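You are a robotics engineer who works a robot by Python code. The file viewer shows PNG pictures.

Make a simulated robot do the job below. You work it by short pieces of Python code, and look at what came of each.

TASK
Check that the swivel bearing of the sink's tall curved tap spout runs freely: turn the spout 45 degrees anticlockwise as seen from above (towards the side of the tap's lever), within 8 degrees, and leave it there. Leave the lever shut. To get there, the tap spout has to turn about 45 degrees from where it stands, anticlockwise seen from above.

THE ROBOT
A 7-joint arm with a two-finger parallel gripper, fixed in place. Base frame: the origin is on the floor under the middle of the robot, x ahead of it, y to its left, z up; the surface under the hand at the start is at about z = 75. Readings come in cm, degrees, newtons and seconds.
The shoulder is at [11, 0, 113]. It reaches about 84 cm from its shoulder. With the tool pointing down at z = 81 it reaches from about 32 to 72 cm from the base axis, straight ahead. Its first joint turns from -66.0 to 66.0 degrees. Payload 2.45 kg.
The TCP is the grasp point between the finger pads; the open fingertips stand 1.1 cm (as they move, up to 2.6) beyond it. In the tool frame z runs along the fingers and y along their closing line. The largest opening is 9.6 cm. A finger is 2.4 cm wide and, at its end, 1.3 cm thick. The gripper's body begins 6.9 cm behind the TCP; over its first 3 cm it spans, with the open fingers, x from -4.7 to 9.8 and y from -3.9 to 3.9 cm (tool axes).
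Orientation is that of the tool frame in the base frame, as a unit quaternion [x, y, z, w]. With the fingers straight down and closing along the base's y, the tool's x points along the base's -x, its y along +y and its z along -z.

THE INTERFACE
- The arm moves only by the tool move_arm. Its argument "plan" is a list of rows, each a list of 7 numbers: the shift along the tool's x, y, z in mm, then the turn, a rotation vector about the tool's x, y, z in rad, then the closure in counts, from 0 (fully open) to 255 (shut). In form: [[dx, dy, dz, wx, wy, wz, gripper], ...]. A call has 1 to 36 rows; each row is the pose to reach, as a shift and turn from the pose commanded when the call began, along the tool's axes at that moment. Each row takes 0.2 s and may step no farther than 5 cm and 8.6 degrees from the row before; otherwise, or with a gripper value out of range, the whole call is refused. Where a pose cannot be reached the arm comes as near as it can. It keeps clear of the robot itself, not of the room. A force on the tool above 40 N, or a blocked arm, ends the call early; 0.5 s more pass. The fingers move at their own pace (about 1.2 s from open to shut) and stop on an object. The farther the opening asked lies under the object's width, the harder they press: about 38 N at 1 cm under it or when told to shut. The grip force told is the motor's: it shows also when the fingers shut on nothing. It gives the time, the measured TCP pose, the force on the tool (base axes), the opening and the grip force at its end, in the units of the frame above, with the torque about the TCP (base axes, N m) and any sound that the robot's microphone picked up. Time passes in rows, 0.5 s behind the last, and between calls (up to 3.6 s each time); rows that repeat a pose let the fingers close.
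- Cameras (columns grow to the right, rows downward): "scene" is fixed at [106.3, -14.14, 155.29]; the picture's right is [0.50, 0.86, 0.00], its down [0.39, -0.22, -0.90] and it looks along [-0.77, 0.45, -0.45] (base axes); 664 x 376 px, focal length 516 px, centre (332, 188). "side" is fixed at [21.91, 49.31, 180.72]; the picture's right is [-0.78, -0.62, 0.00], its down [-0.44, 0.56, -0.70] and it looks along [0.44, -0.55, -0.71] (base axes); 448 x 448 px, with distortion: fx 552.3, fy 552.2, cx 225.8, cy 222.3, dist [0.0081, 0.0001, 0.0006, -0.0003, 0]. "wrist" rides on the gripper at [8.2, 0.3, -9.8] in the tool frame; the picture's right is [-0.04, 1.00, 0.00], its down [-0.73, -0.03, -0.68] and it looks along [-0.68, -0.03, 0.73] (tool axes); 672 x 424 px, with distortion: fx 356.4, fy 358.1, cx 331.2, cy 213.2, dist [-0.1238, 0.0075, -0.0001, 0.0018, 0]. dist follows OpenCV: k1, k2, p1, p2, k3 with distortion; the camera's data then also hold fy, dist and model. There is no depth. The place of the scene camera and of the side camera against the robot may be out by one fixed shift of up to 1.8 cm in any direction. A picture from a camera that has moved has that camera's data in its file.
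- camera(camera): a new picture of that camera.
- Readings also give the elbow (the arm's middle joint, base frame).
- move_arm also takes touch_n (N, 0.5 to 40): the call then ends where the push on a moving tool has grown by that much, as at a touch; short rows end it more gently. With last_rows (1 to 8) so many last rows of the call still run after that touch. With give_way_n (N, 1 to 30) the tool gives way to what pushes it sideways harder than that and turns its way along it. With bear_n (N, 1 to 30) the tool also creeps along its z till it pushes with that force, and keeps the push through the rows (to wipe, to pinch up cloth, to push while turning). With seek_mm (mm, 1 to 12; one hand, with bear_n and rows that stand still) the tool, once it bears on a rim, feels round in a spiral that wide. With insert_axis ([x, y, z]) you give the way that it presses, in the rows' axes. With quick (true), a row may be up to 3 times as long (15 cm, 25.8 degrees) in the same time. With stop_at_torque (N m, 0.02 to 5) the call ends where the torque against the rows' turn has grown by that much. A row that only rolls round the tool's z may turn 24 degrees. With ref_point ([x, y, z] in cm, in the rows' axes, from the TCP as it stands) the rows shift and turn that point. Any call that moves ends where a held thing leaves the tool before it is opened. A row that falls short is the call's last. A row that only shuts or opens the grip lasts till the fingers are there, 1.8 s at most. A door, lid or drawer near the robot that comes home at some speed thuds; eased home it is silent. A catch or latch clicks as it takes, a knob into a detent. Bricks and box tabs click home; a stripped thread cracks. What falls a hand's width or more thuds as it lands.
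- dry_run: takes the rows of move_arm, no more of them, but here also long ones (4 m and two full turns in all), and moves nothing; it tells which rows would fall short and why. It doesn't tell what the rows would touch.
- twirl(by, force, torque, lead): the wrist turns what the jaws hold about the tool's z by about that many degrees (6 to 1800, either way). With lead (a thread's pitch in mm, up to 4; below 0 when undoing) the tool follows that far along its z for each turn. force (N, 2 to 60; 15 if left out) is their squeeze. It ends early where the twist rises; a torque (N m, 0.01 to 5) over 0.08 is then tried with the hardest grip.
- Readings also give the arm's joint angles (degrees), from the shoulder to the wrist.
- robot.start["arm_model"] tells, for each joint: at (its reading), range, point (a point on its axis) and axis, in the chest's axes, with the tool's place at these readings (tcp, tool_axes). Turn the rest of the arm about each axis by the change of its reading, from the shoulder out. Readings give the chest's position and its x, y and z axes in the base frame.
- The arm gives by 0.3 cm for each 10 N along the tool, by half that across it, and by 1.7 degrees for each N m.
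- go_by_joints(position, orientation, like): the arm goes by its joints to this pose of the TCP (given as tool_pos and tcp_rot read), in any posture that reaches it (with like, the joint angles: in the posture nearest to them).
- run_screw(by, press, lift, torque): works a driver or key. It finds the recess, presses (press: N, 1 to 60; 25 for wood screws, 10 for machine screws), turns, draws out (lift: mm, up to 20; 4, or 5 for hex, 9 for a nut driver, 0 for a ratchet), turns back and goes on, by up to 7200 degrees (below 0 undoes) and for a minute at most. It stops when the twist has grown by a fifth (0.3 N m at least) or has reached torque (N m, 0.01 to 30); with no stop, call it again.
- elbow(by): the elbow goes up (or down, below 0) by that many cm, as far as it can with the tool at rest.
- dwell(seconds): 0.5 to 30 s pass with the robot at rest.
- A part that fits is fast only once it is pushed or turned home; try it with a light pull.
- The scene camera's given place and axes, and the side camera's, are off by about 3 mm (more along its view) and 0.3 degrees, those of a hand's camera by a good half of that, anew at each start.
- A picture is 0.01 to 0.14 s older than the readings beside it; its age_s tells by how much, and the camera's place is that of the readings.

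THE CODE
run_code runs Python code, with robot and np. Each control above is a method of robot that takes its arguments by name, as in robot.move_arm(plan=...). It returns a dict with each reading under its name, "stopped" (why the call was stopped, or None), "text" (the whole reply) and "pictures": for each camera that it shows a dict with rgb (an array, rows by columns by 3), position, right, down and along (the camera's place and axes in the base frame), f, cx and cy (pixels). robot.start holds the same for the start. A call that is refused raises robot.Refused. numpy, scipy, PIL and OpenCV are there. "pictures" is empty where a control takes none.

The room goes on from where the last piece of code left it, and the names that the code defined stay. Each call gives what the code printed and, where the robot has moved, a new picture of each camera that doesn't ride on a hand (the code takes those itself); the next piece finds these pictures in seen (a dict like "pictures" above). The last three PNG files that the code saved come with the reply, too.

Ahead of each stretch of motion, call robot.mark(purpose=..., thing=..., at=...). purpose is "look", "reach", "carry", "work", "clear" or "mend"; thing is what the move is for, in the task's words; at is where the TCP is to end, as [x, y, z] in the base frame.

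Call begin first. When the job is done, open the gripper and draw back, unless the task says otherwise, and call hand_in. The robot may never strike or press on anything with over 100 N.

Request:
begin()

```text
The code runs in /workdir/runs/start0.
time: 0.0
tool_pos: [39.8, 17.57, 133.02]
tcp_rot: [0.0, 1.0, -0.001, 0.0]
force: [0.4, 0.3, 0.6]
moment: [0.02, 0.02, 0.02]
opening: 9.61
grip_force: 0.0
joint angles: [-31.1, 4.9, 0.2, 71.4, 0.0, 103.7, 31.3]
elbow: [15.75, 3.05, 144.94]
chest position: [11.05, -0.02, 112.98]
chest axes: [[1.0, 0.0002, 0.0], [-0.0002, 1.0, 0.0], [0.0, 0.0, 1.0]]
at 0 s; pictures: scene, side
```

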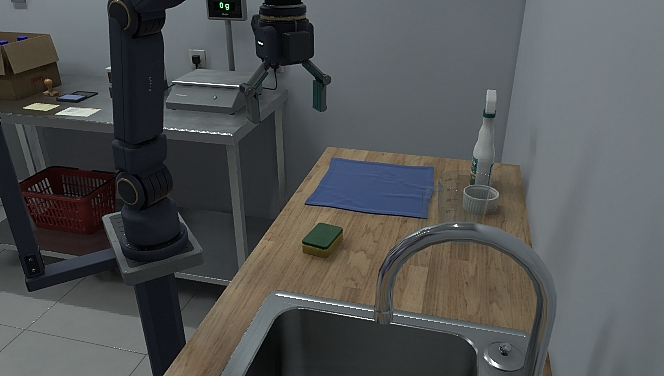

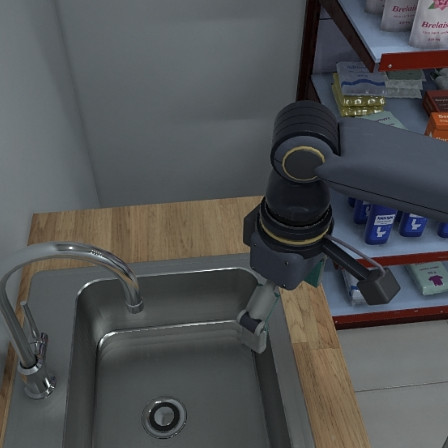

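```python
from PIL import Image
import cv2
print(robot.start.keys())
print(robot.start["arm_model"])
P={}
for c in ["scene","side","wrist"]:
    r=robot.camera(camera=c)
    p=r["pictures"][c]; P[c]=p
    print(c,{k:v for k,v in p.items() if k!="rgb"})
    im=Image.fromarray(p["rgb"]); im=im.resize((im.width*2,im.height*2),Image.LANCZOS); im.save(c+".png")
```

```text
dict_keys(['stopped', 'text', 'time', 'tool_pos', 'tcp_rot', 'force', 'moment', 'opening', 'grip_force', 'joint angles', 'elbow', 'chest position', 'chest axes', 'pictures', 'arm_model'])
{'at': [-31.14, 4.94, 0.17, 71.35, -0.02, 103.71, 31.29], 'range': [[-64.0, 64.0], [-84.0, 118.0], [-147.0, 147.0], [2.0, 147.0], [-164.0, 164.0], [-115.0, 115.0], [-172.0, 172.0]], 'point': [[0.0, 0.0, -11.6], [0.0, 0.0, 0.0], [0.71, 0.43, 9.64], [4.74, 2.87, 31.88], [12.09, 7.34, 36.84], [28.89, 17.55, 41.63], [28.89, 17.55, 35.13]], 'axis': [[0.0, 0.0, -1.0], [-0.5171, 0.8559, 0.0], [0.0737, 0.0445, 0.9963], [-0.5196, 0.8544, 0.0003], [0.8301, 0.5047, 0.2369], [-0.5195, 0.8545, 0.0], [0.0, -0.0001, -1.0]], 'slides': [False, False, False, False, False, False, False], 'tcp': [28.88, 17.55, 19.97], 'tool_axes': [[-1.0, -0.0002, 0.0], [-0.0002, 1.0, -0.0001], [0.0, -0.0001, -1.0]]}
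scene {'position': array([106.3 , -14.14, 155.29]), 'right': array([0.5026, 0.8645, 0.    ]), 'down': array([ 0.3856, -0.2242, -0.895 ]), 'along': array([-0.7738,  0.4498, -0.446 ]), 'f': 516.5, 'cx': 332.0, 'cy': 188.0, 'age_s': 0.092}
side {'position': array([ 21.91,  49.31, 180.72]), 'right': array([-0.7838, -0.6211,  0.    ]), 'down': array([-0.4428,  0.5588, -0.7012]), 'along': array([ 0.4355, -0.5496, -0.7129]), 'f': 552.3, 'cx': 225.8, 'cy': 222.3, 'fy': 552.2, 'dist': array([ 0.0081,  0.0001,  0.0006, -0.0003,  0.    ]), 'model': 'radial', 'age_s': 0.101}
wrist {'position': array([ 31.71,  17.95, 142.75]), 'right': array([ 3.880e-02,  9.992e-01, -5.000e-04]), 'down': array([ 0.7344, -0.0283,  0.6782]), 'along': array([ 0.6776, -0.0268, -0.735 ]), 'f': 356.4, 'cx': 331.2, 'cy': 213.2, 'fy': 358.1, 'dist': array([-1.238e-01,  7.500e-03, -1.000e-04,  1.800e-03,  0.000e+00]), 'model': 'radial', 'age_s': 0.03}
at 0 s; pictures: scene.png, side.png, wrist.png
```

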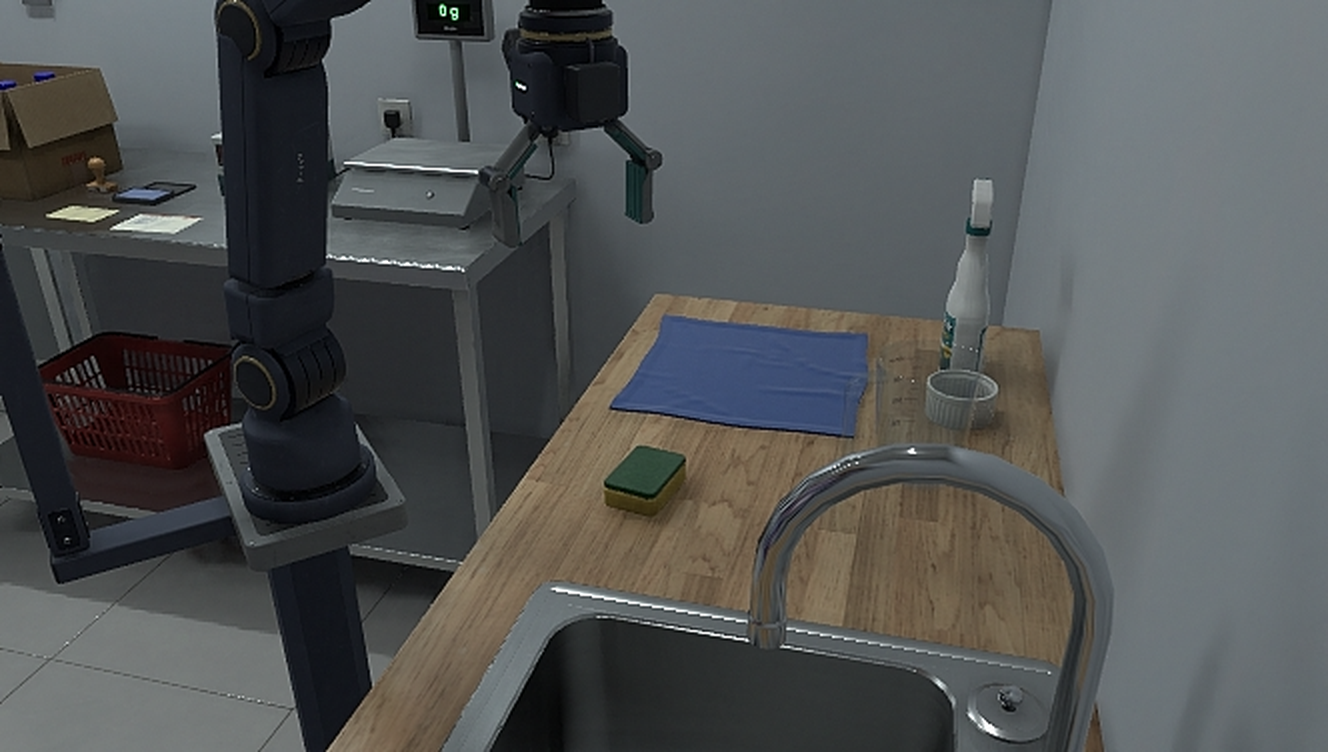

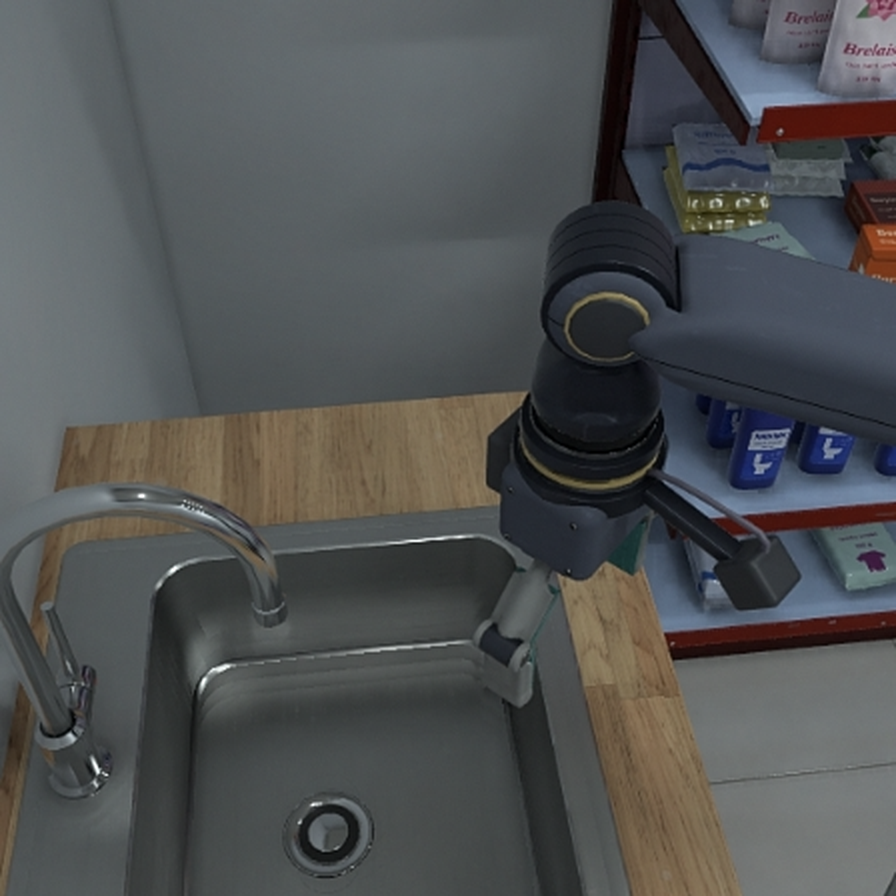

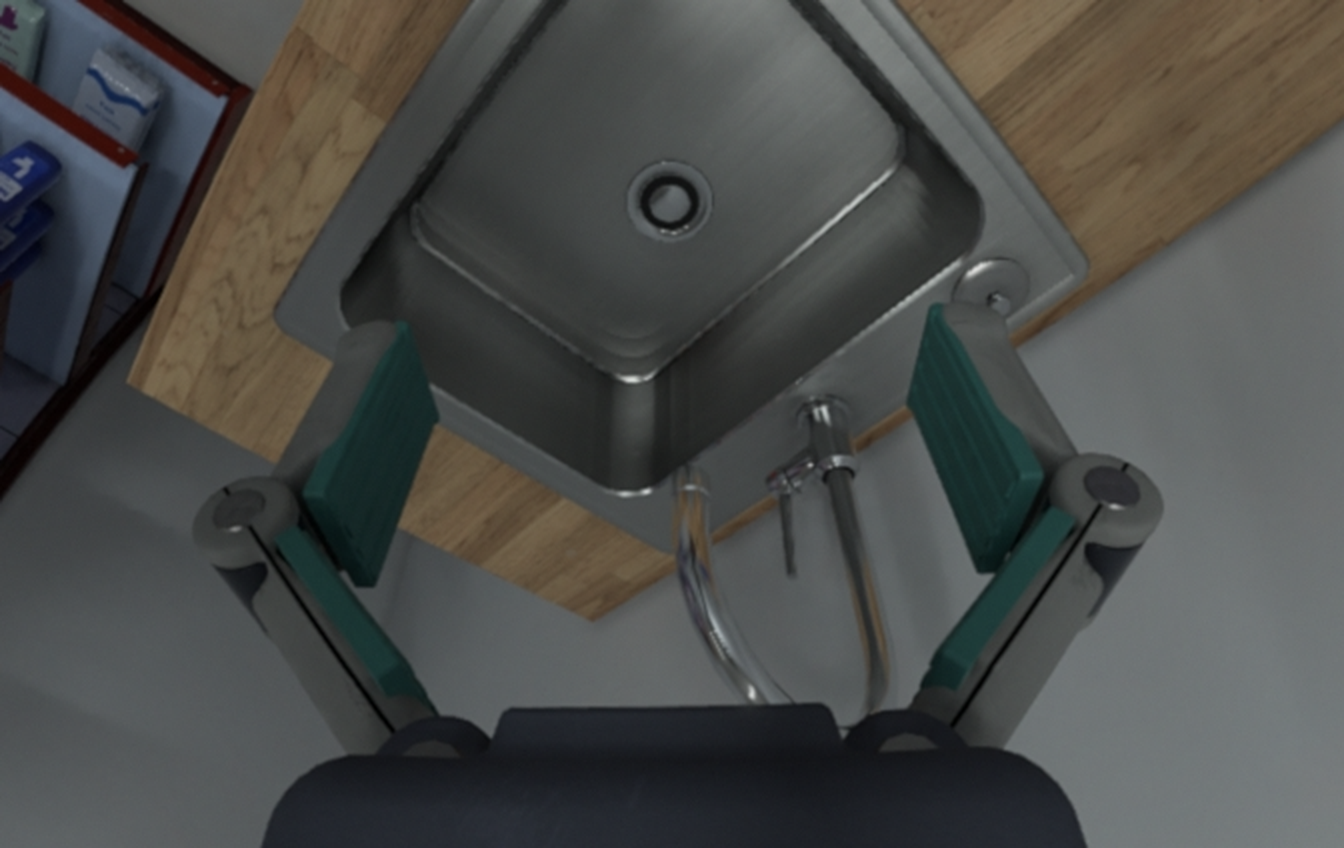

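```python
from PIL import ImageDraw
def crop(p,box,s,name,pts=None,step=20):
    im=Image.fromarray(p["rgb"]).crop(box); im=im.resize((im.width*s,im.height*s),Image.BICUBIC)
    im=Image.fromarray((255*(np.asarray(im)/255.)**0.75).astype(np.uint8))
    d=ImageDraw.Draw(im)
    for x in range(-(-box[0]//step)*step,box[2],step):
        X=(x-box[0]+.5)*s; d.line([X,0,X,8],fill="yellow"); d.text((X+2,8),str(x),fill="yellow")
        for y in range(-(-box[1]//step)*step,box[3],step):
            Y=(y-box[1]+.5)*s; d.ellipse([X-1,Y-1,X+1,Y+1],fill="yellow")
    for y in range(-(-box[1]//step)*step,box[3],step):
        Y=(y-box[1]+.5)*s; d.line([0,Y,8,Y],fill="yellow"); d.text((10,Y-4),str(y),fill="yellow")
    if pts is not None:
        for u,v in pts:
            X=(u-box[0]+.5)*s;Y=(v-box[1]+.5)*s; d.ellipse([X-1.5,Y-1.5,X+1.5,Y+1.5],fill="red")
    im.save(name)
crop(P["scene"],(360,205,580,376),5,"a.png")
crop(P["side"],(0,230,180,415),5,"b.png")
crop(P["wrist"],(320,110,560,380),4,"c.png")
```

```text
at 0 s; pictures: a.png, b.png, c.png
```

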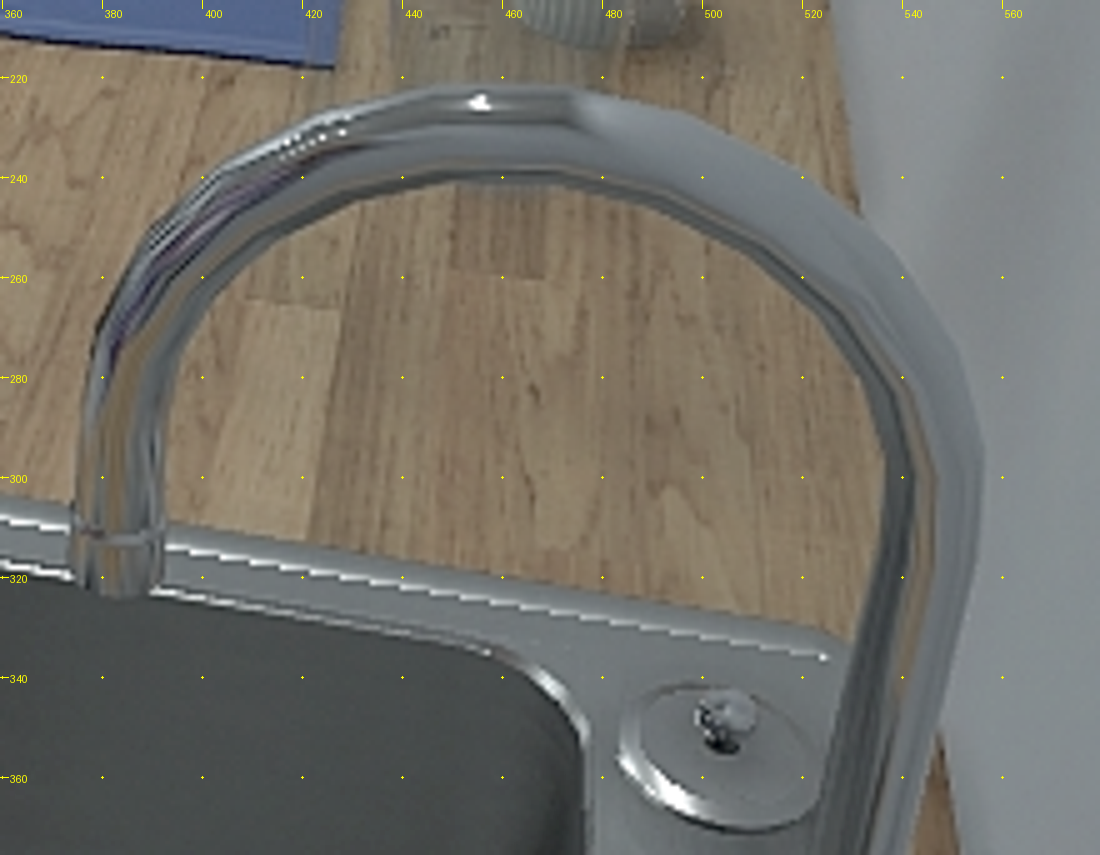

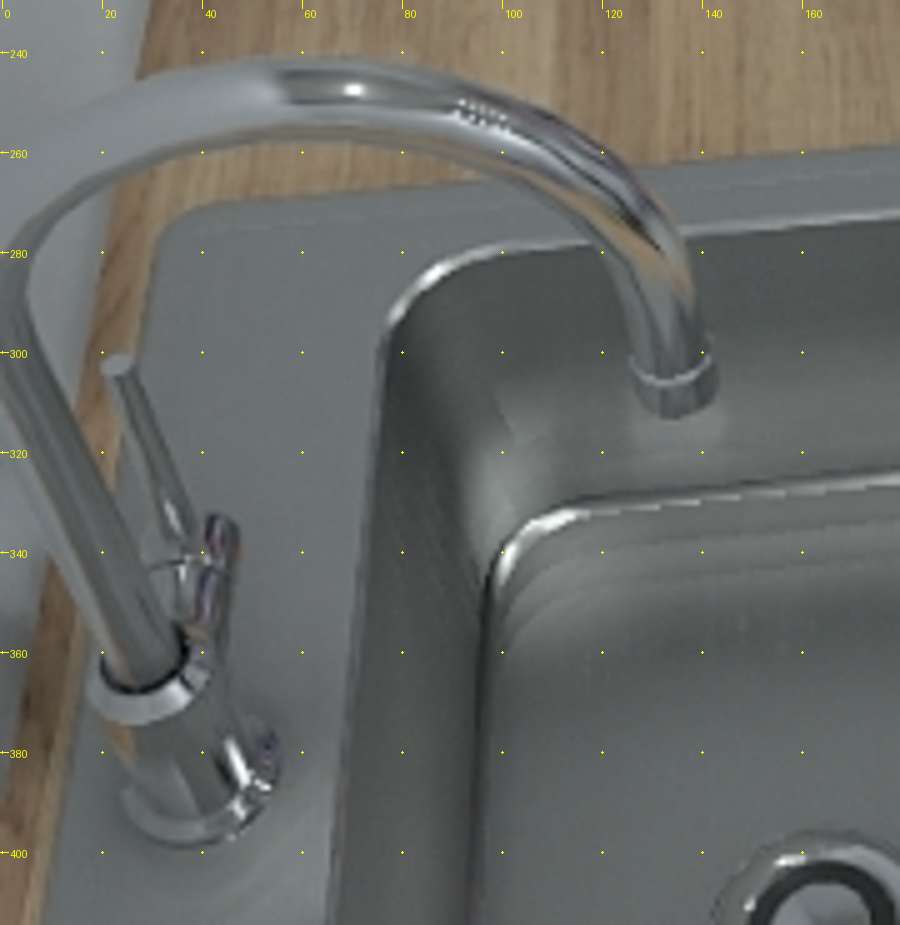

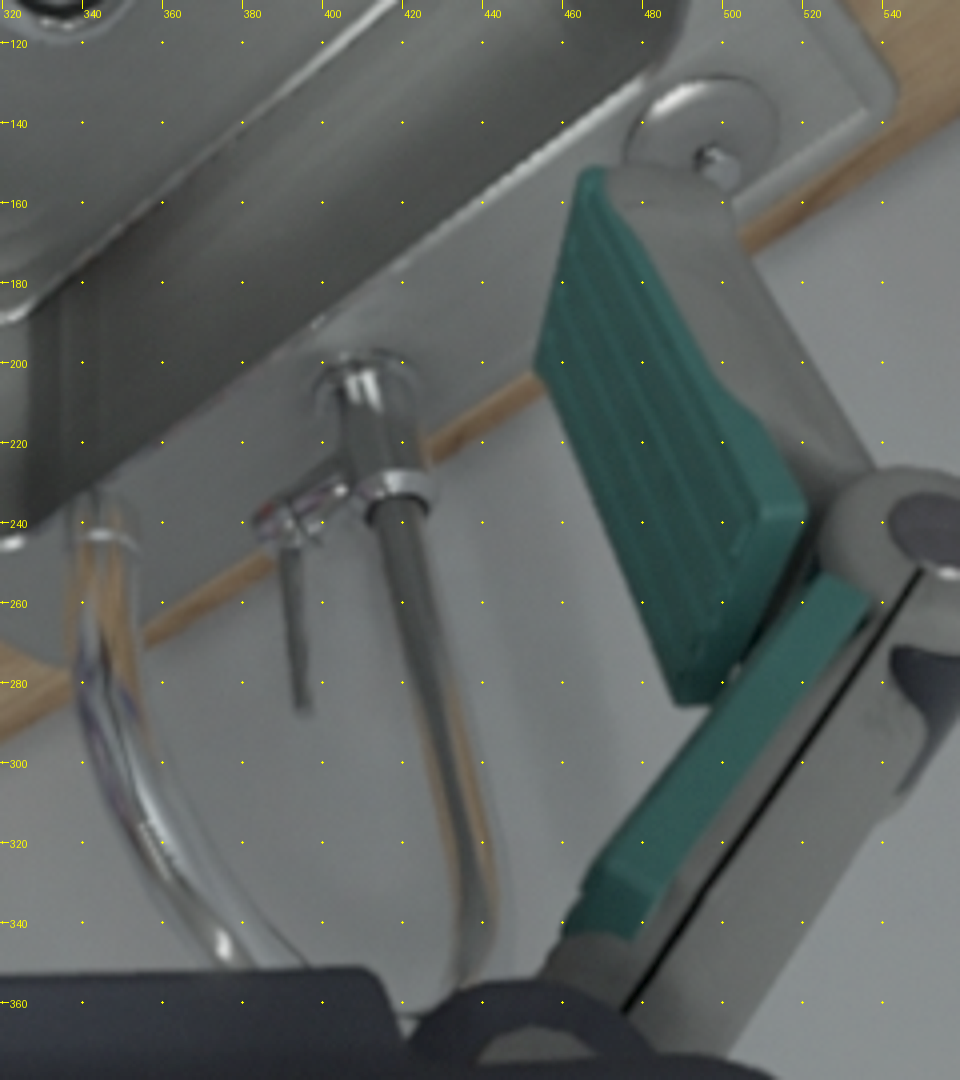

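```python
from scipy.optimize import least_squares
from scipy.spatial.transform import Rotation as Rot
def KD(p):
    K=np.array([[p["f"],0,p["cx"]],[0,p.get("fy",p["f"]),p["cy"]],[0,0,1.]]); return K,np.array(p.get("dist",np.zeros(5)),float)
def RC(p): return np.array([p["right"],p["down"],p["along"]])
def ray(p,uv):
    K,D=KD(p); n=cv2.undistortPoints(np.array([[uv]],float),K,D)[0,0]
    d=RC(p).T@np.array([n[0],n[1],1]); return d/np.linalg.norm(d)
def proj(p,X,sh=np.zeros(3)):
    K,D=KD(p); Xc=(np.atleast_2d(X)-p["position"]-sh)@RC(p).T
    return cv2.projectPoints(Xc.astype(float),np.zeros(3),np.zeros(3),K,D)[0][:,0]
def tri(obs):
    A=np.zeros((3,3));b=np.zeros(3)
    for p,uv in obs:
        d=ray(p,uv);M=np.eye(3)-np.outer(d,d);A+=M;b+=M@p["position"]
    X=np.linalg.solve(A,b)
    return X.round(2),[round(float(np.linalg.norm(np.cross(X-p["position"],ray(p,uv)))),2) for p,uv in obs]
S,D_,W=P["scene"],P["side"],P["wrist"]
noz={"scene":(383.2,308.5),"side":(133.8,300.5),"wrist":(345,247)}
print("nozzle ring",tri([(P[k],v) for k,v in noz.items()]))
import itertools
for a,b in itertools.combinations(noz,2): print(a,b,tri([(P[a],noz[a]),(P[b],noz[b])]))
print("collar top",tri([(D_,(28.5,361)),(W,(419,239))]))
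print("base",tri([(D_,(39.5,385)),(W,(411,208))]))
print("lever tip",tri([(D_,(23,302.5)),(W,(395.3,287))]))
print("plug knob",tri([(S,(505,347)),(W,(499,151))]))
print("drain",tri([(D_,(164.5,417)),(W,(334.5,100))]))
print("counter corner",tri([(D_,(33,213.5)),(W,(297,310))]))
crop(S,(225,0,345,135),7,"a.png",pts=proj(S,[[39.8,17.57-4.8,133.02-1.1],[39.8,17.57+4.8,133.02-1.1],[39.8,17.57,133.02+6.9],[39.8,17.57,148]]))
crop(D_,(220,90,410,365),4,"b.png",pts=proj(D_,[[39.8,17.57-4.8,133.02-1.1],[39.8,17.57+4.8,133.02-1.1],[39.8,17.57,133.02+6.9],[39.8,17.57,148],[39.9,17.55,154.6]]))
```

```text
nozzle ring (array([ 64.69,  18.11, 112.38]), [0.5, 0.41, 0.65])
scene side (array([ 64.43,  18.04, 111.91]), [0.21, 0.21])
scene wrist (array([ 64.97,  17.92, 112.62]), [0.5, 0.5])
side wrist (array([ 63.96,  18.57, 113.43]), [0.38, 0.38])
collar top (array([77.47, 31.84, 99.76]), [0.52, 0.52])
base (array([77.9 , 31.85, 91.16]), [0.5, 0.5])
lever tip (array([ 82.18,  27.13, 106.61]), [0.34, 0.34])
plug knob (array([64.22, 44.33, 93.02]), [0.46, 0.46])
drain (array([63.27, 17.46, 73.77]), [0.5, 0.5])
counter corner (array([112.86,   5.8 ,  91.66]), [0.1, 0.1])
at 0 s; pictures: a.png, b.png
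```

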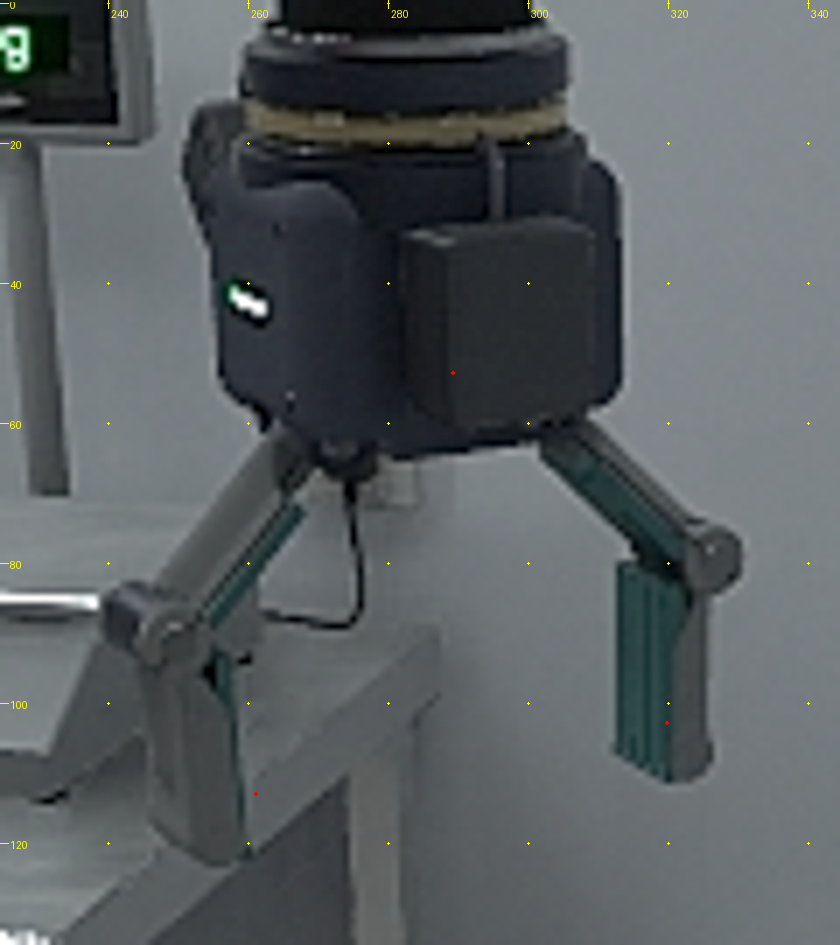

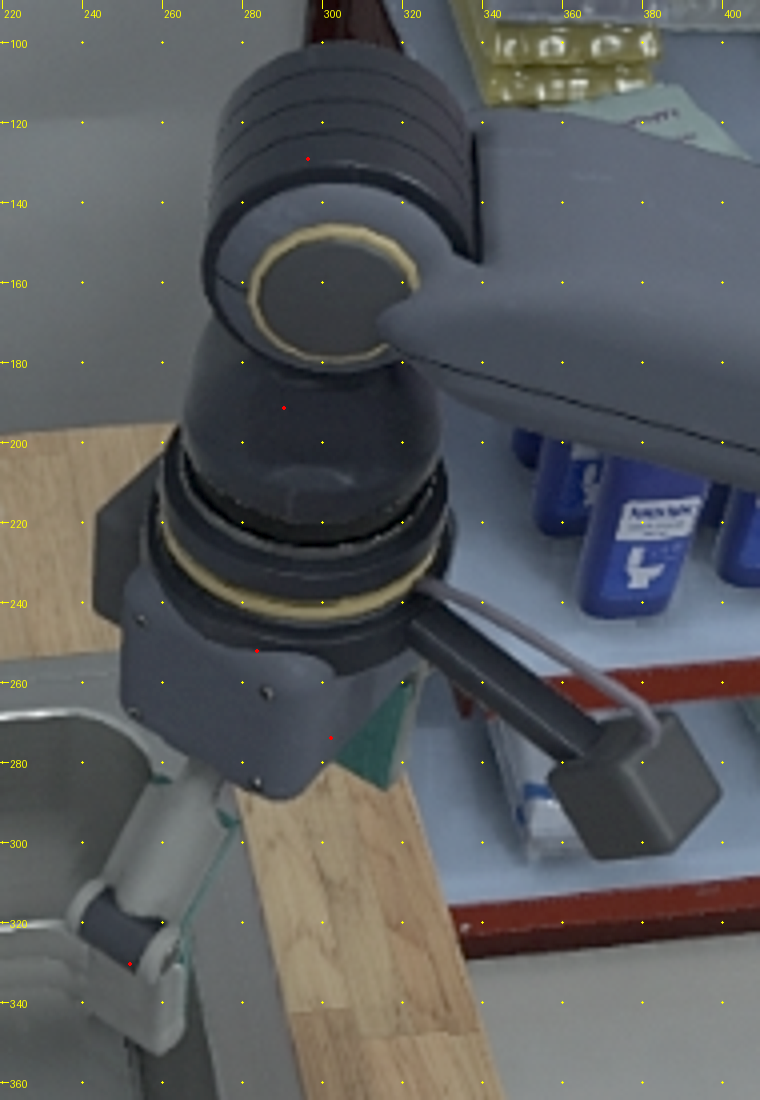

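```python
def spout(par,n=200):
    ax,ay,th,R,zc,zn=par[:6]
    u=np.array([np.cos(th),np.sin(th),0]);A=np.array([ax,ay,0.]);Z=np.array([0,0,1.])
    pts=[A+Z*z for z in np.linspace(98,zc,n)]
    pts+=[A+u*(R-R*np.cos(t))+Z*(zc+R*np.sin(t)) for t in np.linspace(0,np.pi,2*n)]
    pts+=[A+u*2*R+Z*z for z in np.linspace(zc,zn-1,n//2)]
    return np.array(pts)
cl={"scene":[(383.8,295),(386.5,275),(396,257),(408,245.2),(426,236.5),(447,231.7),(470,231.9),(493,237),(516,248),(532,260.5),(542.5,278),(546.5,297),(543.7,320),(538,348),(532.7,372)],
    "side":[(131.5,290),(127,277),(116,264),(99,255),(80,250.3),(62,249.5),(40,251.5),(20,258),(8,315),(16,335),(24,352)],
    "wrist":[(345.3,260),(346,280),(351,300),(360,320),(373,340),(422.5,255),(427.5,275),(433,298),(437.5,320),(439,340)]}
tips=np.array([[39.8,17.57-4.8,133.02-1.1],[39.8,17.57+4.8,133.02-1.1]])
pairs=[({"side":(23,302.5),"wrist":(395.3,287)},[82,27,107]),({"scene":(505,347),"wrist":(499,151)},[64,44,93]),({"side":(164.5,417),"wrist":(334.5,100)},[63,17,74]),({"side":(33,213.5),"wrist":(297,310)},[112,6,91])]
def segd(poly,q):
    a=poly[:-1];b=poly[1:];d=b-a;t=np.clip(((q-a)*d).sum(1)/((d*d).sum(1)+1e-12),0,1)
    e=q-(a+t[:,None]*d);i=np.argmin((e*e).sum(1));return np.linalg.norm(e[i])*np.sign(d[i,0]*e[i,1]-d[i,1]*e[i,0]+1e-15)
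def res(x):
    par=x[:6];s=x[6:9];sh={"scene":s+x[9:12],"side":s+x[12:15],"wrist":x[15:18]}
    zcol,zb=x[18:20]
    r=list(x[9:15]/0.45)+list(x[15:18]/0.25)+list(s/1.5)
    C=spout(par,40)
    for k in cl:
        pp=proj(P[k],C,sh[k]); r+=[segd(pp,np.array(q))/1.0 for q in cl[k]]
    N=np.array([par[0]+2*par[3]*np.cos(par[2]),par[1]+2*par[3]*np.sin(par[2]),par[5]])
    for k in noz: r+=list((proj(P[k],N,sh[k])[0]-noz[k])/np.array([.7,1.5]))
    for k,q in {"side":(28.5,361),"wrist":(419,239)}.items(): r+=list(proj(P[k],[par[0],par[1],zcol],sh[k])[0]-q)
    for k,q in {"side":(39.5,385),"wrist":(411,208)}.items(): r+=list((proj(P[k],[par[0],par[1],zb],sh[k])[0]-q)/1.5)
    r+=list((proj(S,tips,sh["scene"])-[(255.5,119.5),(316,108.5)]).ravel()/1.5)
    r+=list((proj(D_,tips[0],sh["side"])-[(309.5,283)]).ravel()/1.5)
    for i,(o,_) in enumerate(pairs):
        for k,q in o.items(): r+=list((proj(P[k],x[20+3*i:23+3*i],sh[k])[0]-q)/1.3)
    return np.array(r)
x0=np.r_[77.7,31.8,np.radians(226),9.5,116,112.5,.7,.3,1.2,np.zeros(9),100,91,np.ravel([p[1] for p in pairs])]
f=least_squares(res,x0);x=f.x
sd=np.sqrt(np.diag(np.linalg.inv(f.jac.T@f.jac)))
print(x.round(2),np.degrees(x[2]),sd[:9].round(3),f.cost); print(f.fun.round(1))
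sh={"scene":x[6:9]+x[9:12],"side":x[6:9]+x[12:15],"wrist":x[15:18]}
par0=x[:6].copy()
C=spout(par0,14)
crop(S,(360,205,580,376),5,"a.png",proj(S,C,sh["scene"]))
crop(D_,(0,230,180,415),5,"b.png",proj(D_,C,sh["side"]))
crop(W,(320,110,560,380),4,"c.png",proj(W,C,sh["wrist"]))
```

```text
[ 7.8730e+01  3.1790e+01  3.9300e+00  9.5300e+00  1.1643e+02  1.1296e+02
  9.3000e-01  1.8000e-01  8.6000e-01  3.0000e-02  2.4000e-01  1.9000e-01
  6.0000e-02 -2.3000e-01 -1.1000e-01  2.0000e-02 -2.0000e-02  2.2000e-01
  9.9380e+01  9.1170e+01  8.3610e+01  2.7070e+01  1.0626e+02  6.4630e+01
  4.4940e+01  9.3130e+01  6.4090e+01  1.7300e+01  7.3480e+01  1.1537e+02
  5.1800e+00  9.0620e+01] 225.15758667321424 [0.275 0.156 0.006 0.066 0.179 0.242 0.379 0.341 0.384] 9.773153974290027
[ 0.1  0.5  0.4  0.1 -0.5 -0.3  0.1 -0.1  0.9  0.6  0.1  0.6  0.3  0.1
  0.3  0.7 -0.  -0.3 -0.6 -0.5  0.   1.1  0.3 -0.7 -0.5  0.3  0.7  0.5
  0.4 -0.8 -0.7 -0.3  0.5  0.5  0.5  1.2 -0.4 -0.6  0.4 -0.3 -0.5 -0.2
  0.1  0.  -0.3 -0.4  0.1  1.6  0.2  0.1  0.4  0.1 -0.8  0.3  0.2 -0.5
 -0.4 -0.2  0.6 -0.2  0.1  0.   0.5 -0.7 -1.1 -0.2 -0.5 -0.2  0.   0.4
 -0.2  0.3 -0.2  0.1  0.2  0.1  0.1  0.1 -0.   0.1 -0.1  0.6 -0.5  0.5]
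at 0 s; pictures: a.png, b.png, c.png
```

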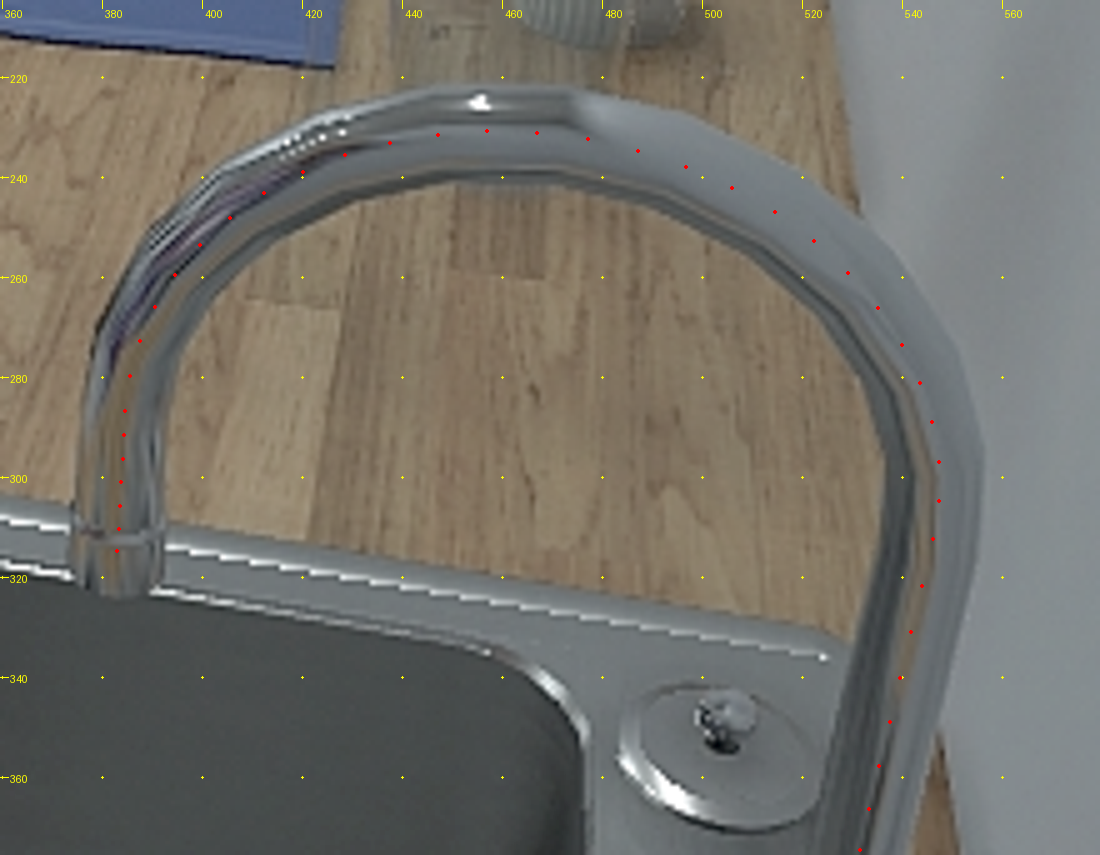

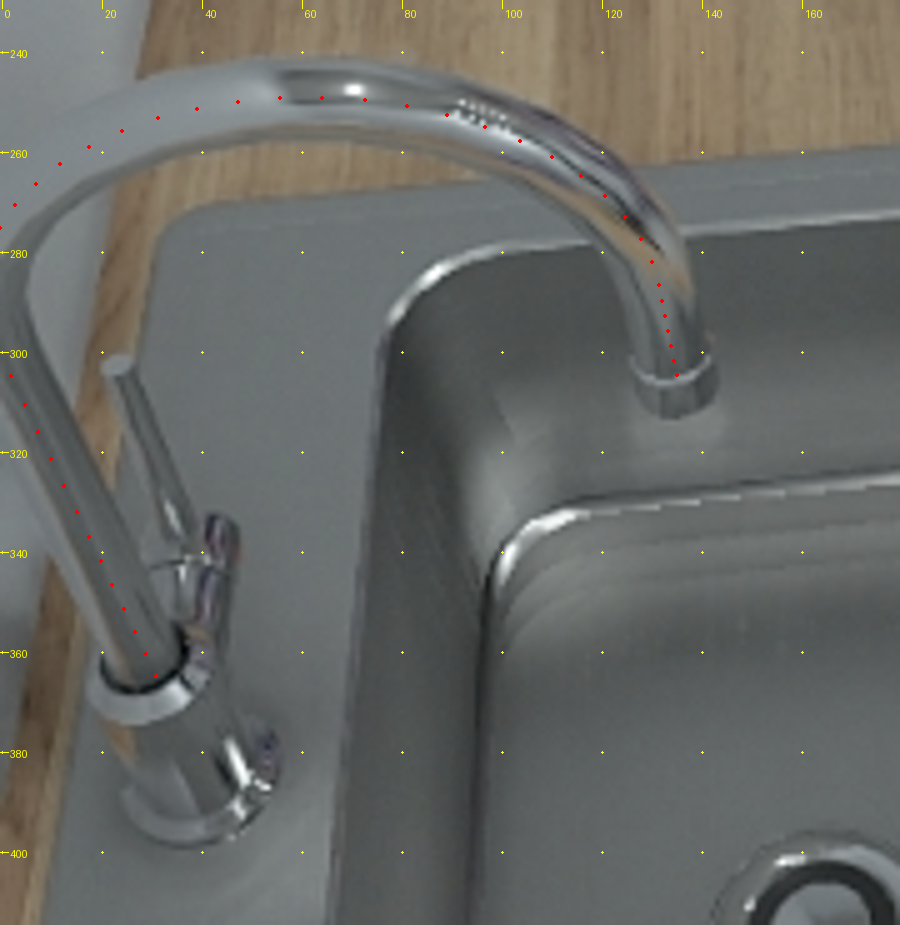

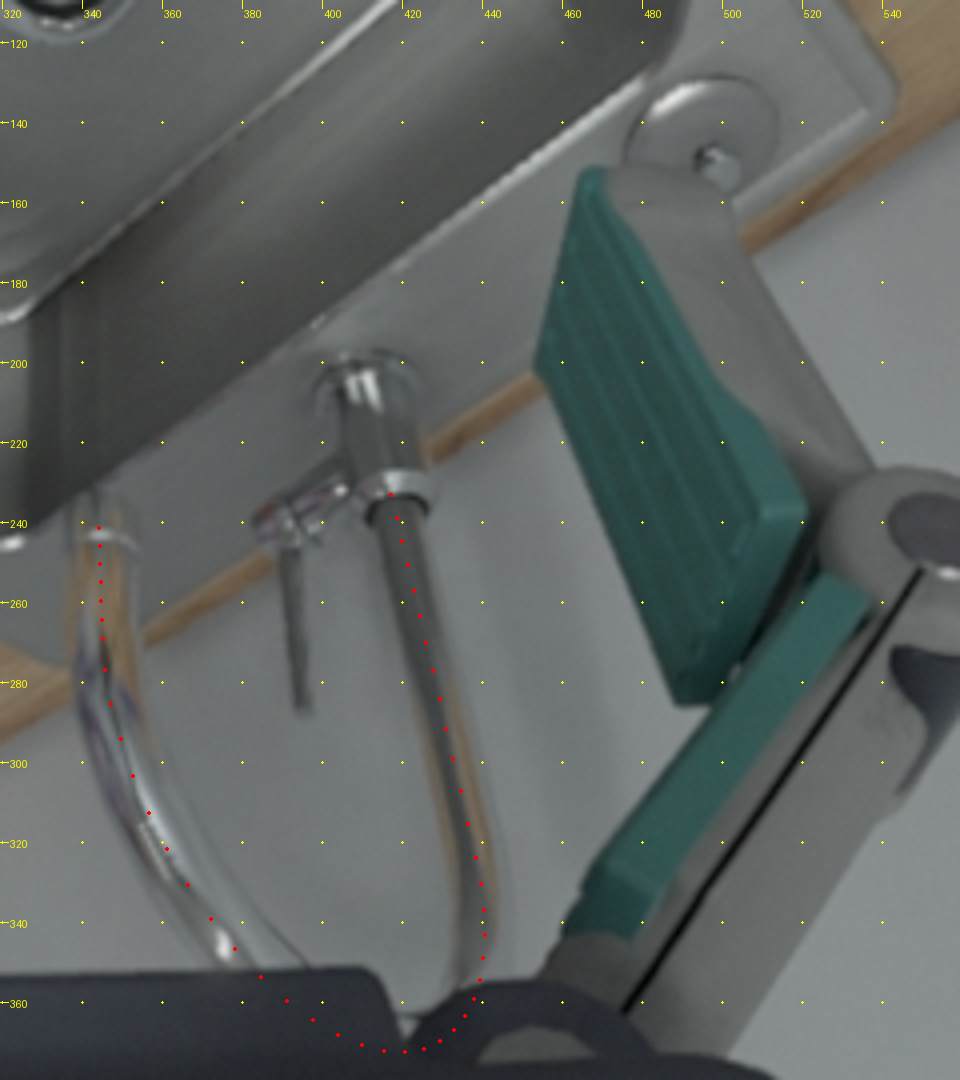

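```python
def toolR(yaw,pitch):
    y,p=np.radians([yaw,pitch]);z=np.array([np.cos(y)*np.cos(p),np.sin(y)*np.cos(p),-np.sin(p)]);Y=np.array([-np.sin(y),np.cos(y),0])
    return Rot.from_matrix(np.c_[np.cross(Y,z),Y,z])
cmd=[np.array(robot.start["tool_pos"],float),Rot.from_quat(robot.start["tcp_rot"])]
def rows(poses):
    return [[*map(float,cmd[1].inv().apply(p-cmd[0])*10),*map(float,(cmd[1].inv()*R).as_rotvec()),float(g)] for p,R,g in poses]
def ease(n): t=np.arange(1,n+1)/n; return .5-.5*np.cos(np.pi*t)
def seg(p0,R0,g0,p1,R1,g1,n):
    rv=(R0.inv()*R1).as_rotvec()
    return [(p0+(p1-p0)*s,R0*Rot.from_rotvec(rv*s),round(g0+(g1-g0)*s)) for s in ease(n)]
def arc(p0,R0,A,deg,g,n):
    out=[]
    for s in ease(n):
        Q=Rot.from_euler("z",deg*s,degrees=True); out.append((A+Q.apply(p0-A),Q*R0,g))
    return out
A=np.array([par0[0],par0[1],0]);u=np.array([np.cos(par0[2]),np.sin(par0[2]),0])
G=A+2*par0[3]*u+[0,0,115.4];print(G)
C=spout(par0,100)
for yaw,pitch in [(-5,40),(0,40),(-5,45),(-10,45),(0,35)]:
    RG=toolR(yaw,pitch);pre=G-7*RG.apply([0,0,1])
    Ct=RG.inv().apply(C-G);lo=np.array([-4.7,-3.9,-25]);hi=np.array([9.8,3.9,-6.9])
    print(yaw,pitch,"body clearance",np.linalg.norm(Ct-np.clip(Ct,lo,hi),axis=1).min()-1.1)
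    pl=seg(cmd[0],cmd[1],0,pre,RG,80,10)+seg(pre,RG,80,G,RG,80,5)+arc(G,RG,A,45,220,16)
    print(robot.dry_run(plan=rows(pl))["text"])
```

```text
[ 65.29811247  18.27951967 115.4       ]
-5 40 body clearance 2.604876379507717
every row is in reach
0 40 body clearance 2.703862458615737
every row is in reach
-5 45 body clearance 2.0348969554027994
every row is in reach
-10 45 body clearance 1.908551454172775
every row is in reach
0 35 body clearance 3.237561959102241
every row is in reach
at 0 s; pictures: scene, side
```

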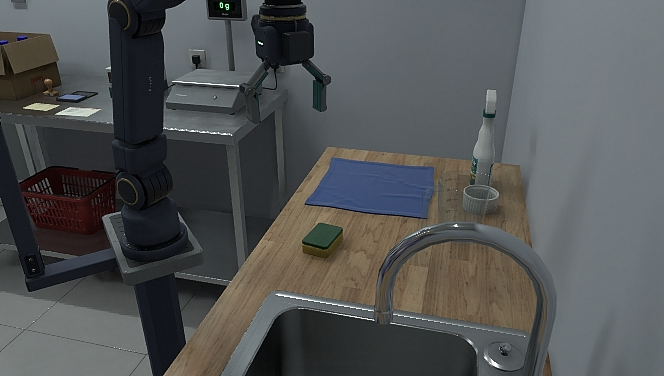

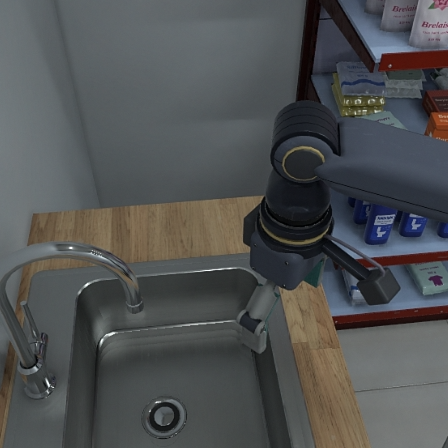

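```python
RG=toolR(-5,41);pre=G-7*RG.apply([0,0,1])
def go(poses,**kw):
    r=robot.move_arm(plan=rows(poses),**kw);print(r["text"])
    if r["stopped"]: cmd[:]=[np.array(r["tool_pos"],float),Rot.from_quat(r["tcp_rot"])]
    else: cmd[:]=[poses[-1][0],poses[-1][1]]
    return r
robot.mark(purpose="reach",thing="tap spout",at=[float(v) for v in G.round(1)])
r=go(seg(cmd[0],cmd[1],0,pre,RG,80,11))
print(pre,RG.as_quat())
W2=robot.camera(camera="wrist")["pictures"]["wrist"]
crop(W2,(0,0,672,424),2,"c.png",proj(W2,spout(par0,14)),step=50)
```

```text
time: 2.9
tool_pos: [59.99, 19.01, 119.85]
tcp_rot: [0.038, 0.909, -0.017, 0.414]
force: [-0.1, 0.4, -0.7]
moment: [-0.02, -0.01, 0.01]
opening: 6.5
grip_force: 0.3
joint angles: [-37.1, 13.5, -6.4, 100.6, -49.5, 33.7, 70.7]
elbow: [19.31, 6.04, 143.79]
joints allow a turn about the tool's z of: [110.0, -250.0]
chest position: [11.05, -0.02, 112.98]
chest axes: [[1.0, 0.0, 0.0], [0.0, 1.0, 0.0], [0.0, 0.0, 1.0]]
[ 60.03524869  18.73996059 119.9924132 ] [ 0.03969195  0.90909519 -0.01808867  0.41429855]
at 3 s; pictures: scene, side, c.png
```

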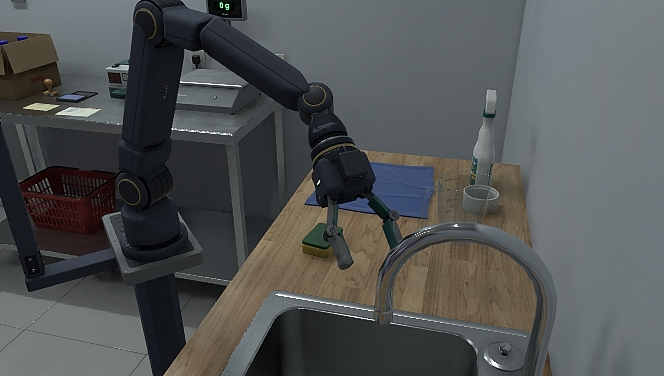

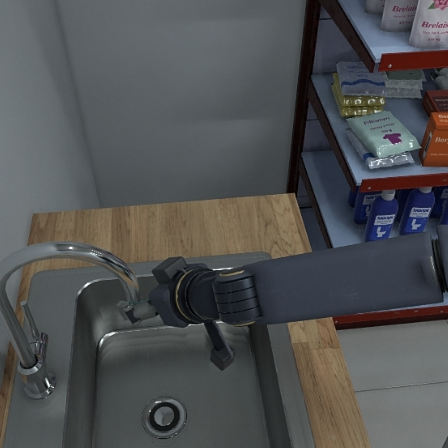

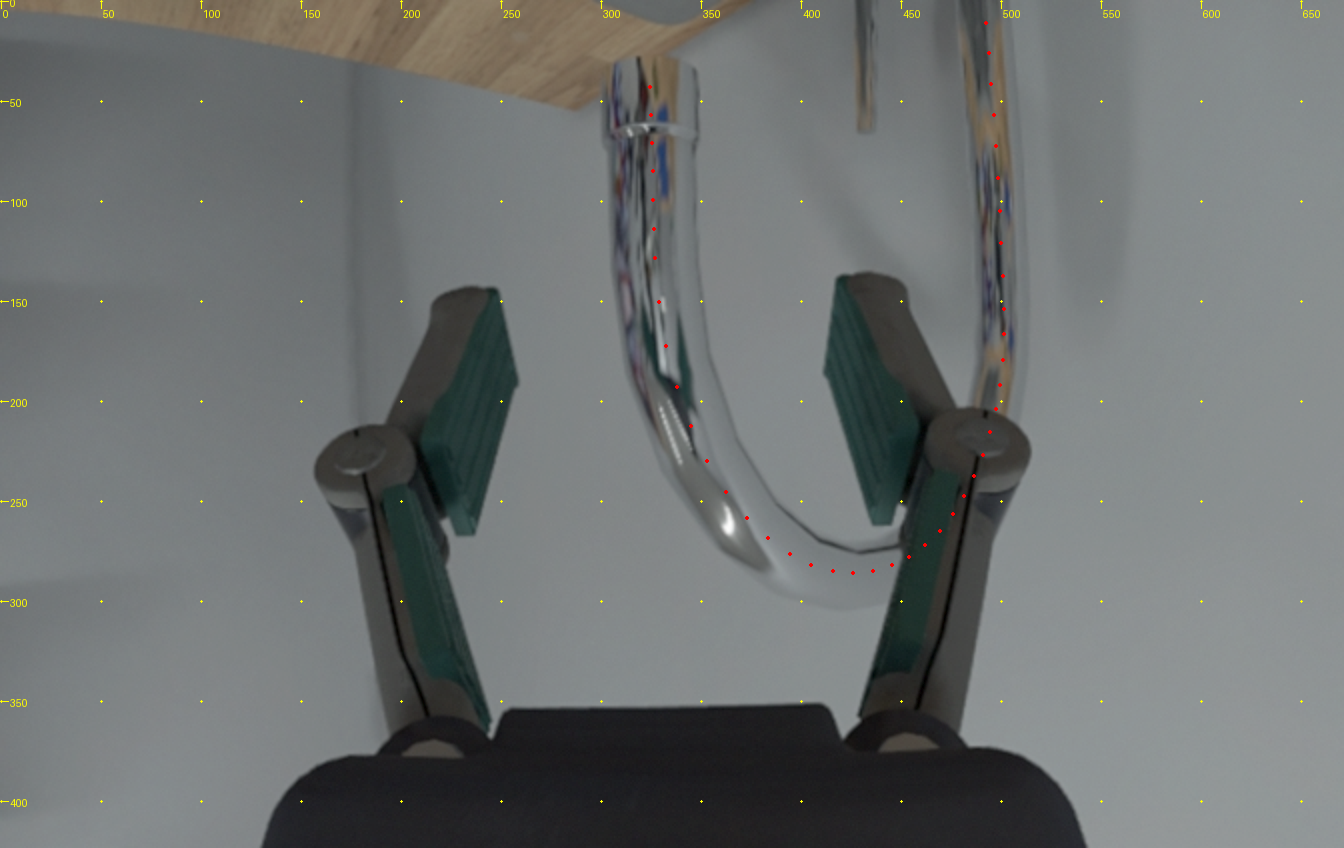

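```python
cmd[0]=np.array(r["tool_pos"],float)
Rm=Rot.from_quat(r["tcp_rot"])
print(proj(W2,cmd[0]+Rm.apply([[1.1,0,2],[1.1,3.25,2],[1.1,-3.25,2],[0,0,7]])),proj(W2,G))
robot.mark(purpose="reach",thing="tap spout",at=[float(v) for v in G.round(1)])
r=go(seg(cmd[0],cmd[1],80,G,RG,110,5)+[(G,RG,218)])
W3=robot.camera(camera="wrist")["pictures"]["wrist"]
crop(W3,(0,0,672,424),2,"c.png",proj(W3,spout(par0,14)),step=50)
```

```text
[[331.14505929 137.56843339]
 [417.01903012 134.98097375]
 [246.54030862 141.20452941]
 [332.04228619 105.15197238]] [[326.47870612 108.57578524]]
time: 5.5
tool_pos: [65.51, 18.11, 115.58]
tcp_rot: [0.037, 0.91, -0.021, 0.413]
force: [1.2, 0.6, -0.1]
moment: [-0.18, 0.12, 0.03]
opening: 2.25
grip_force: 28.4
joint angles: [-33.1, 23.9, -8.1, 94.6, -49.9, 27.1, 70.0]
elbow: [24.28, 8.19, 141.46]
joints allow a turn about the tool's z of: [140.0, -250.0]
chest position: [11.05, -0.02, 112.98]
chest axes: [[1.0, 0.0, 0.0], [0.0, 1.0, 0.0], [0.0, 0.0, 1.0]]
at 6 s; pictures: scene, side, c.png
```

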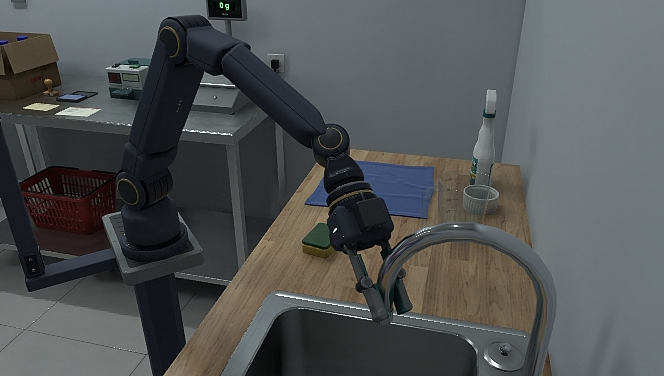

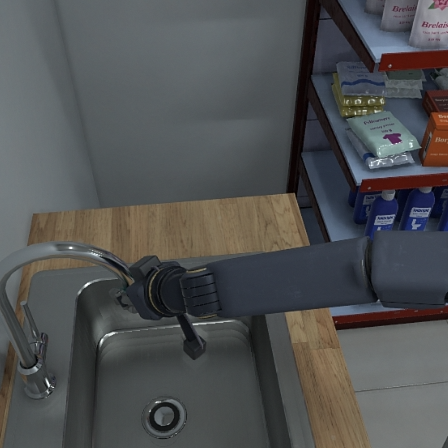

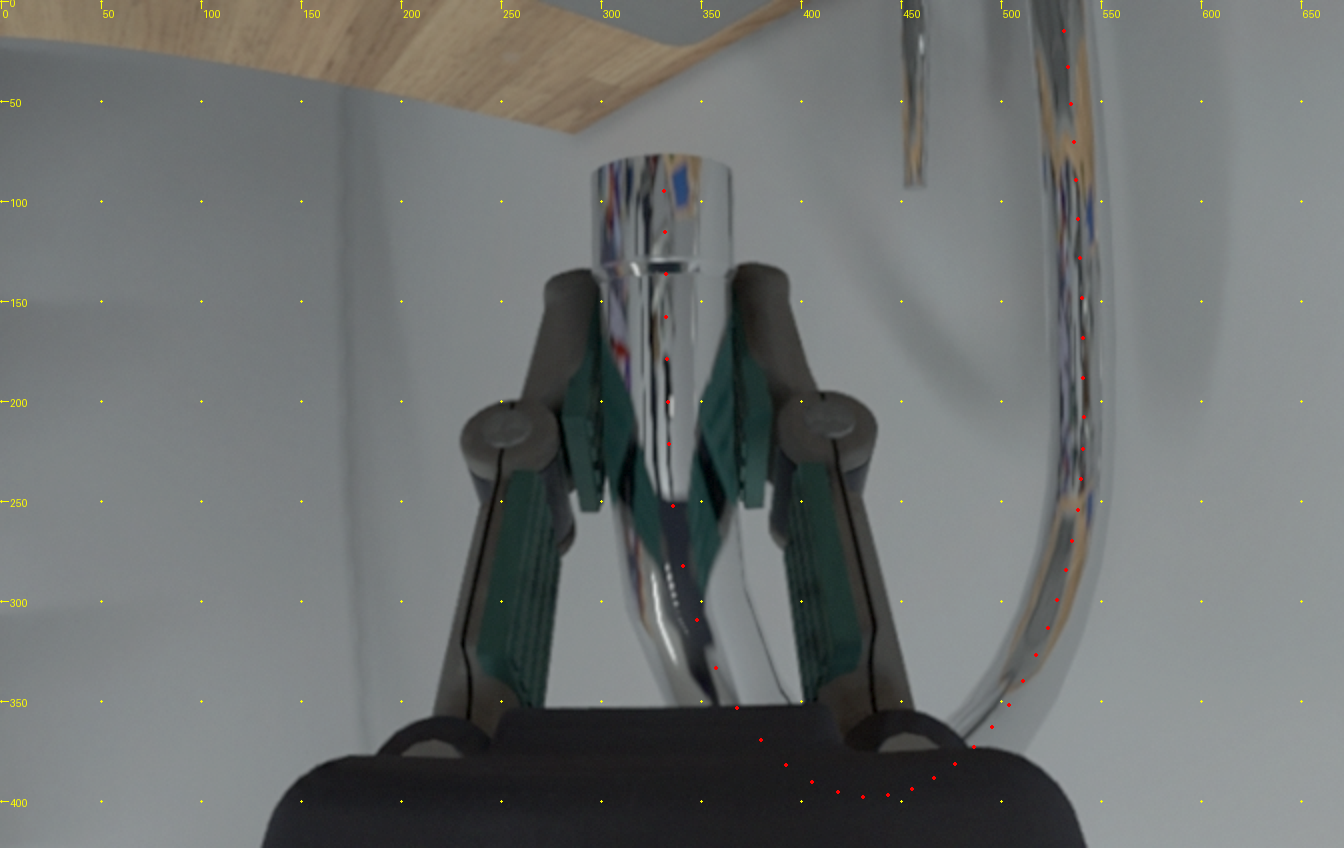

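```python
pl=arc(G,RG,A,45,218,20)
robot.mark(purpose="work",thing="tap spout",at=[float(v) for v in pl[-1][0].round(1)])
r=go(pl,touch_n=25)
print(pl[-1][0],pl[-1][1].as_quat())
par1=par0.copy();par1[2]+=np.radians(45)
Q={c:robot.camera(camera=c)["pictures"][c] for c in ["scene","side","wrist"]}
C=spout(par1,14)
crop(Q["scene"],(400,175,620,376),5,"a.png",proj(Q["scene"],C,sh["scene"]))
crop(Q["side"],(0,190,200,415),4,"b.png",proj(Q["side"],C,sh["side"]))
crop(Q["wrist"],(0,0,672,424),2,"c.png",proj(Q["wrist"],C),step=50)
```

```text
time: 12.4
tool_pos: [78.99, 12.83, 115.48]
tcp_rot: [-0.318, 0.852, 0.14, 0.391]
force: [0.5, 7.4, 0.5]
moment: [-0.26, -0.19, 0.1]
opening: 2.21
grip_force: 27.9
joint angles: [20.1, 57.6, 57.6, 53.5, -25.5, 41.5, -27.5]
elbow: [38.17, -7.47, 129.11]
joints allow a turn about the tool's z of: [230.0, -160.0]
chest position: [11.05, 0.0, 112.98]
chest axes: [[1.0, 0.0, 0.0], [0.0, 1.0, -0.0002], [0.0, 0.0002, 1.0]]
[ 78.78415705  12.73682386 115.4       ] [-0.31122508  0.85508389  0.14183344  0.38968418]
at 12 s; pictures: scene, side, a.png, b.png, c.png
```

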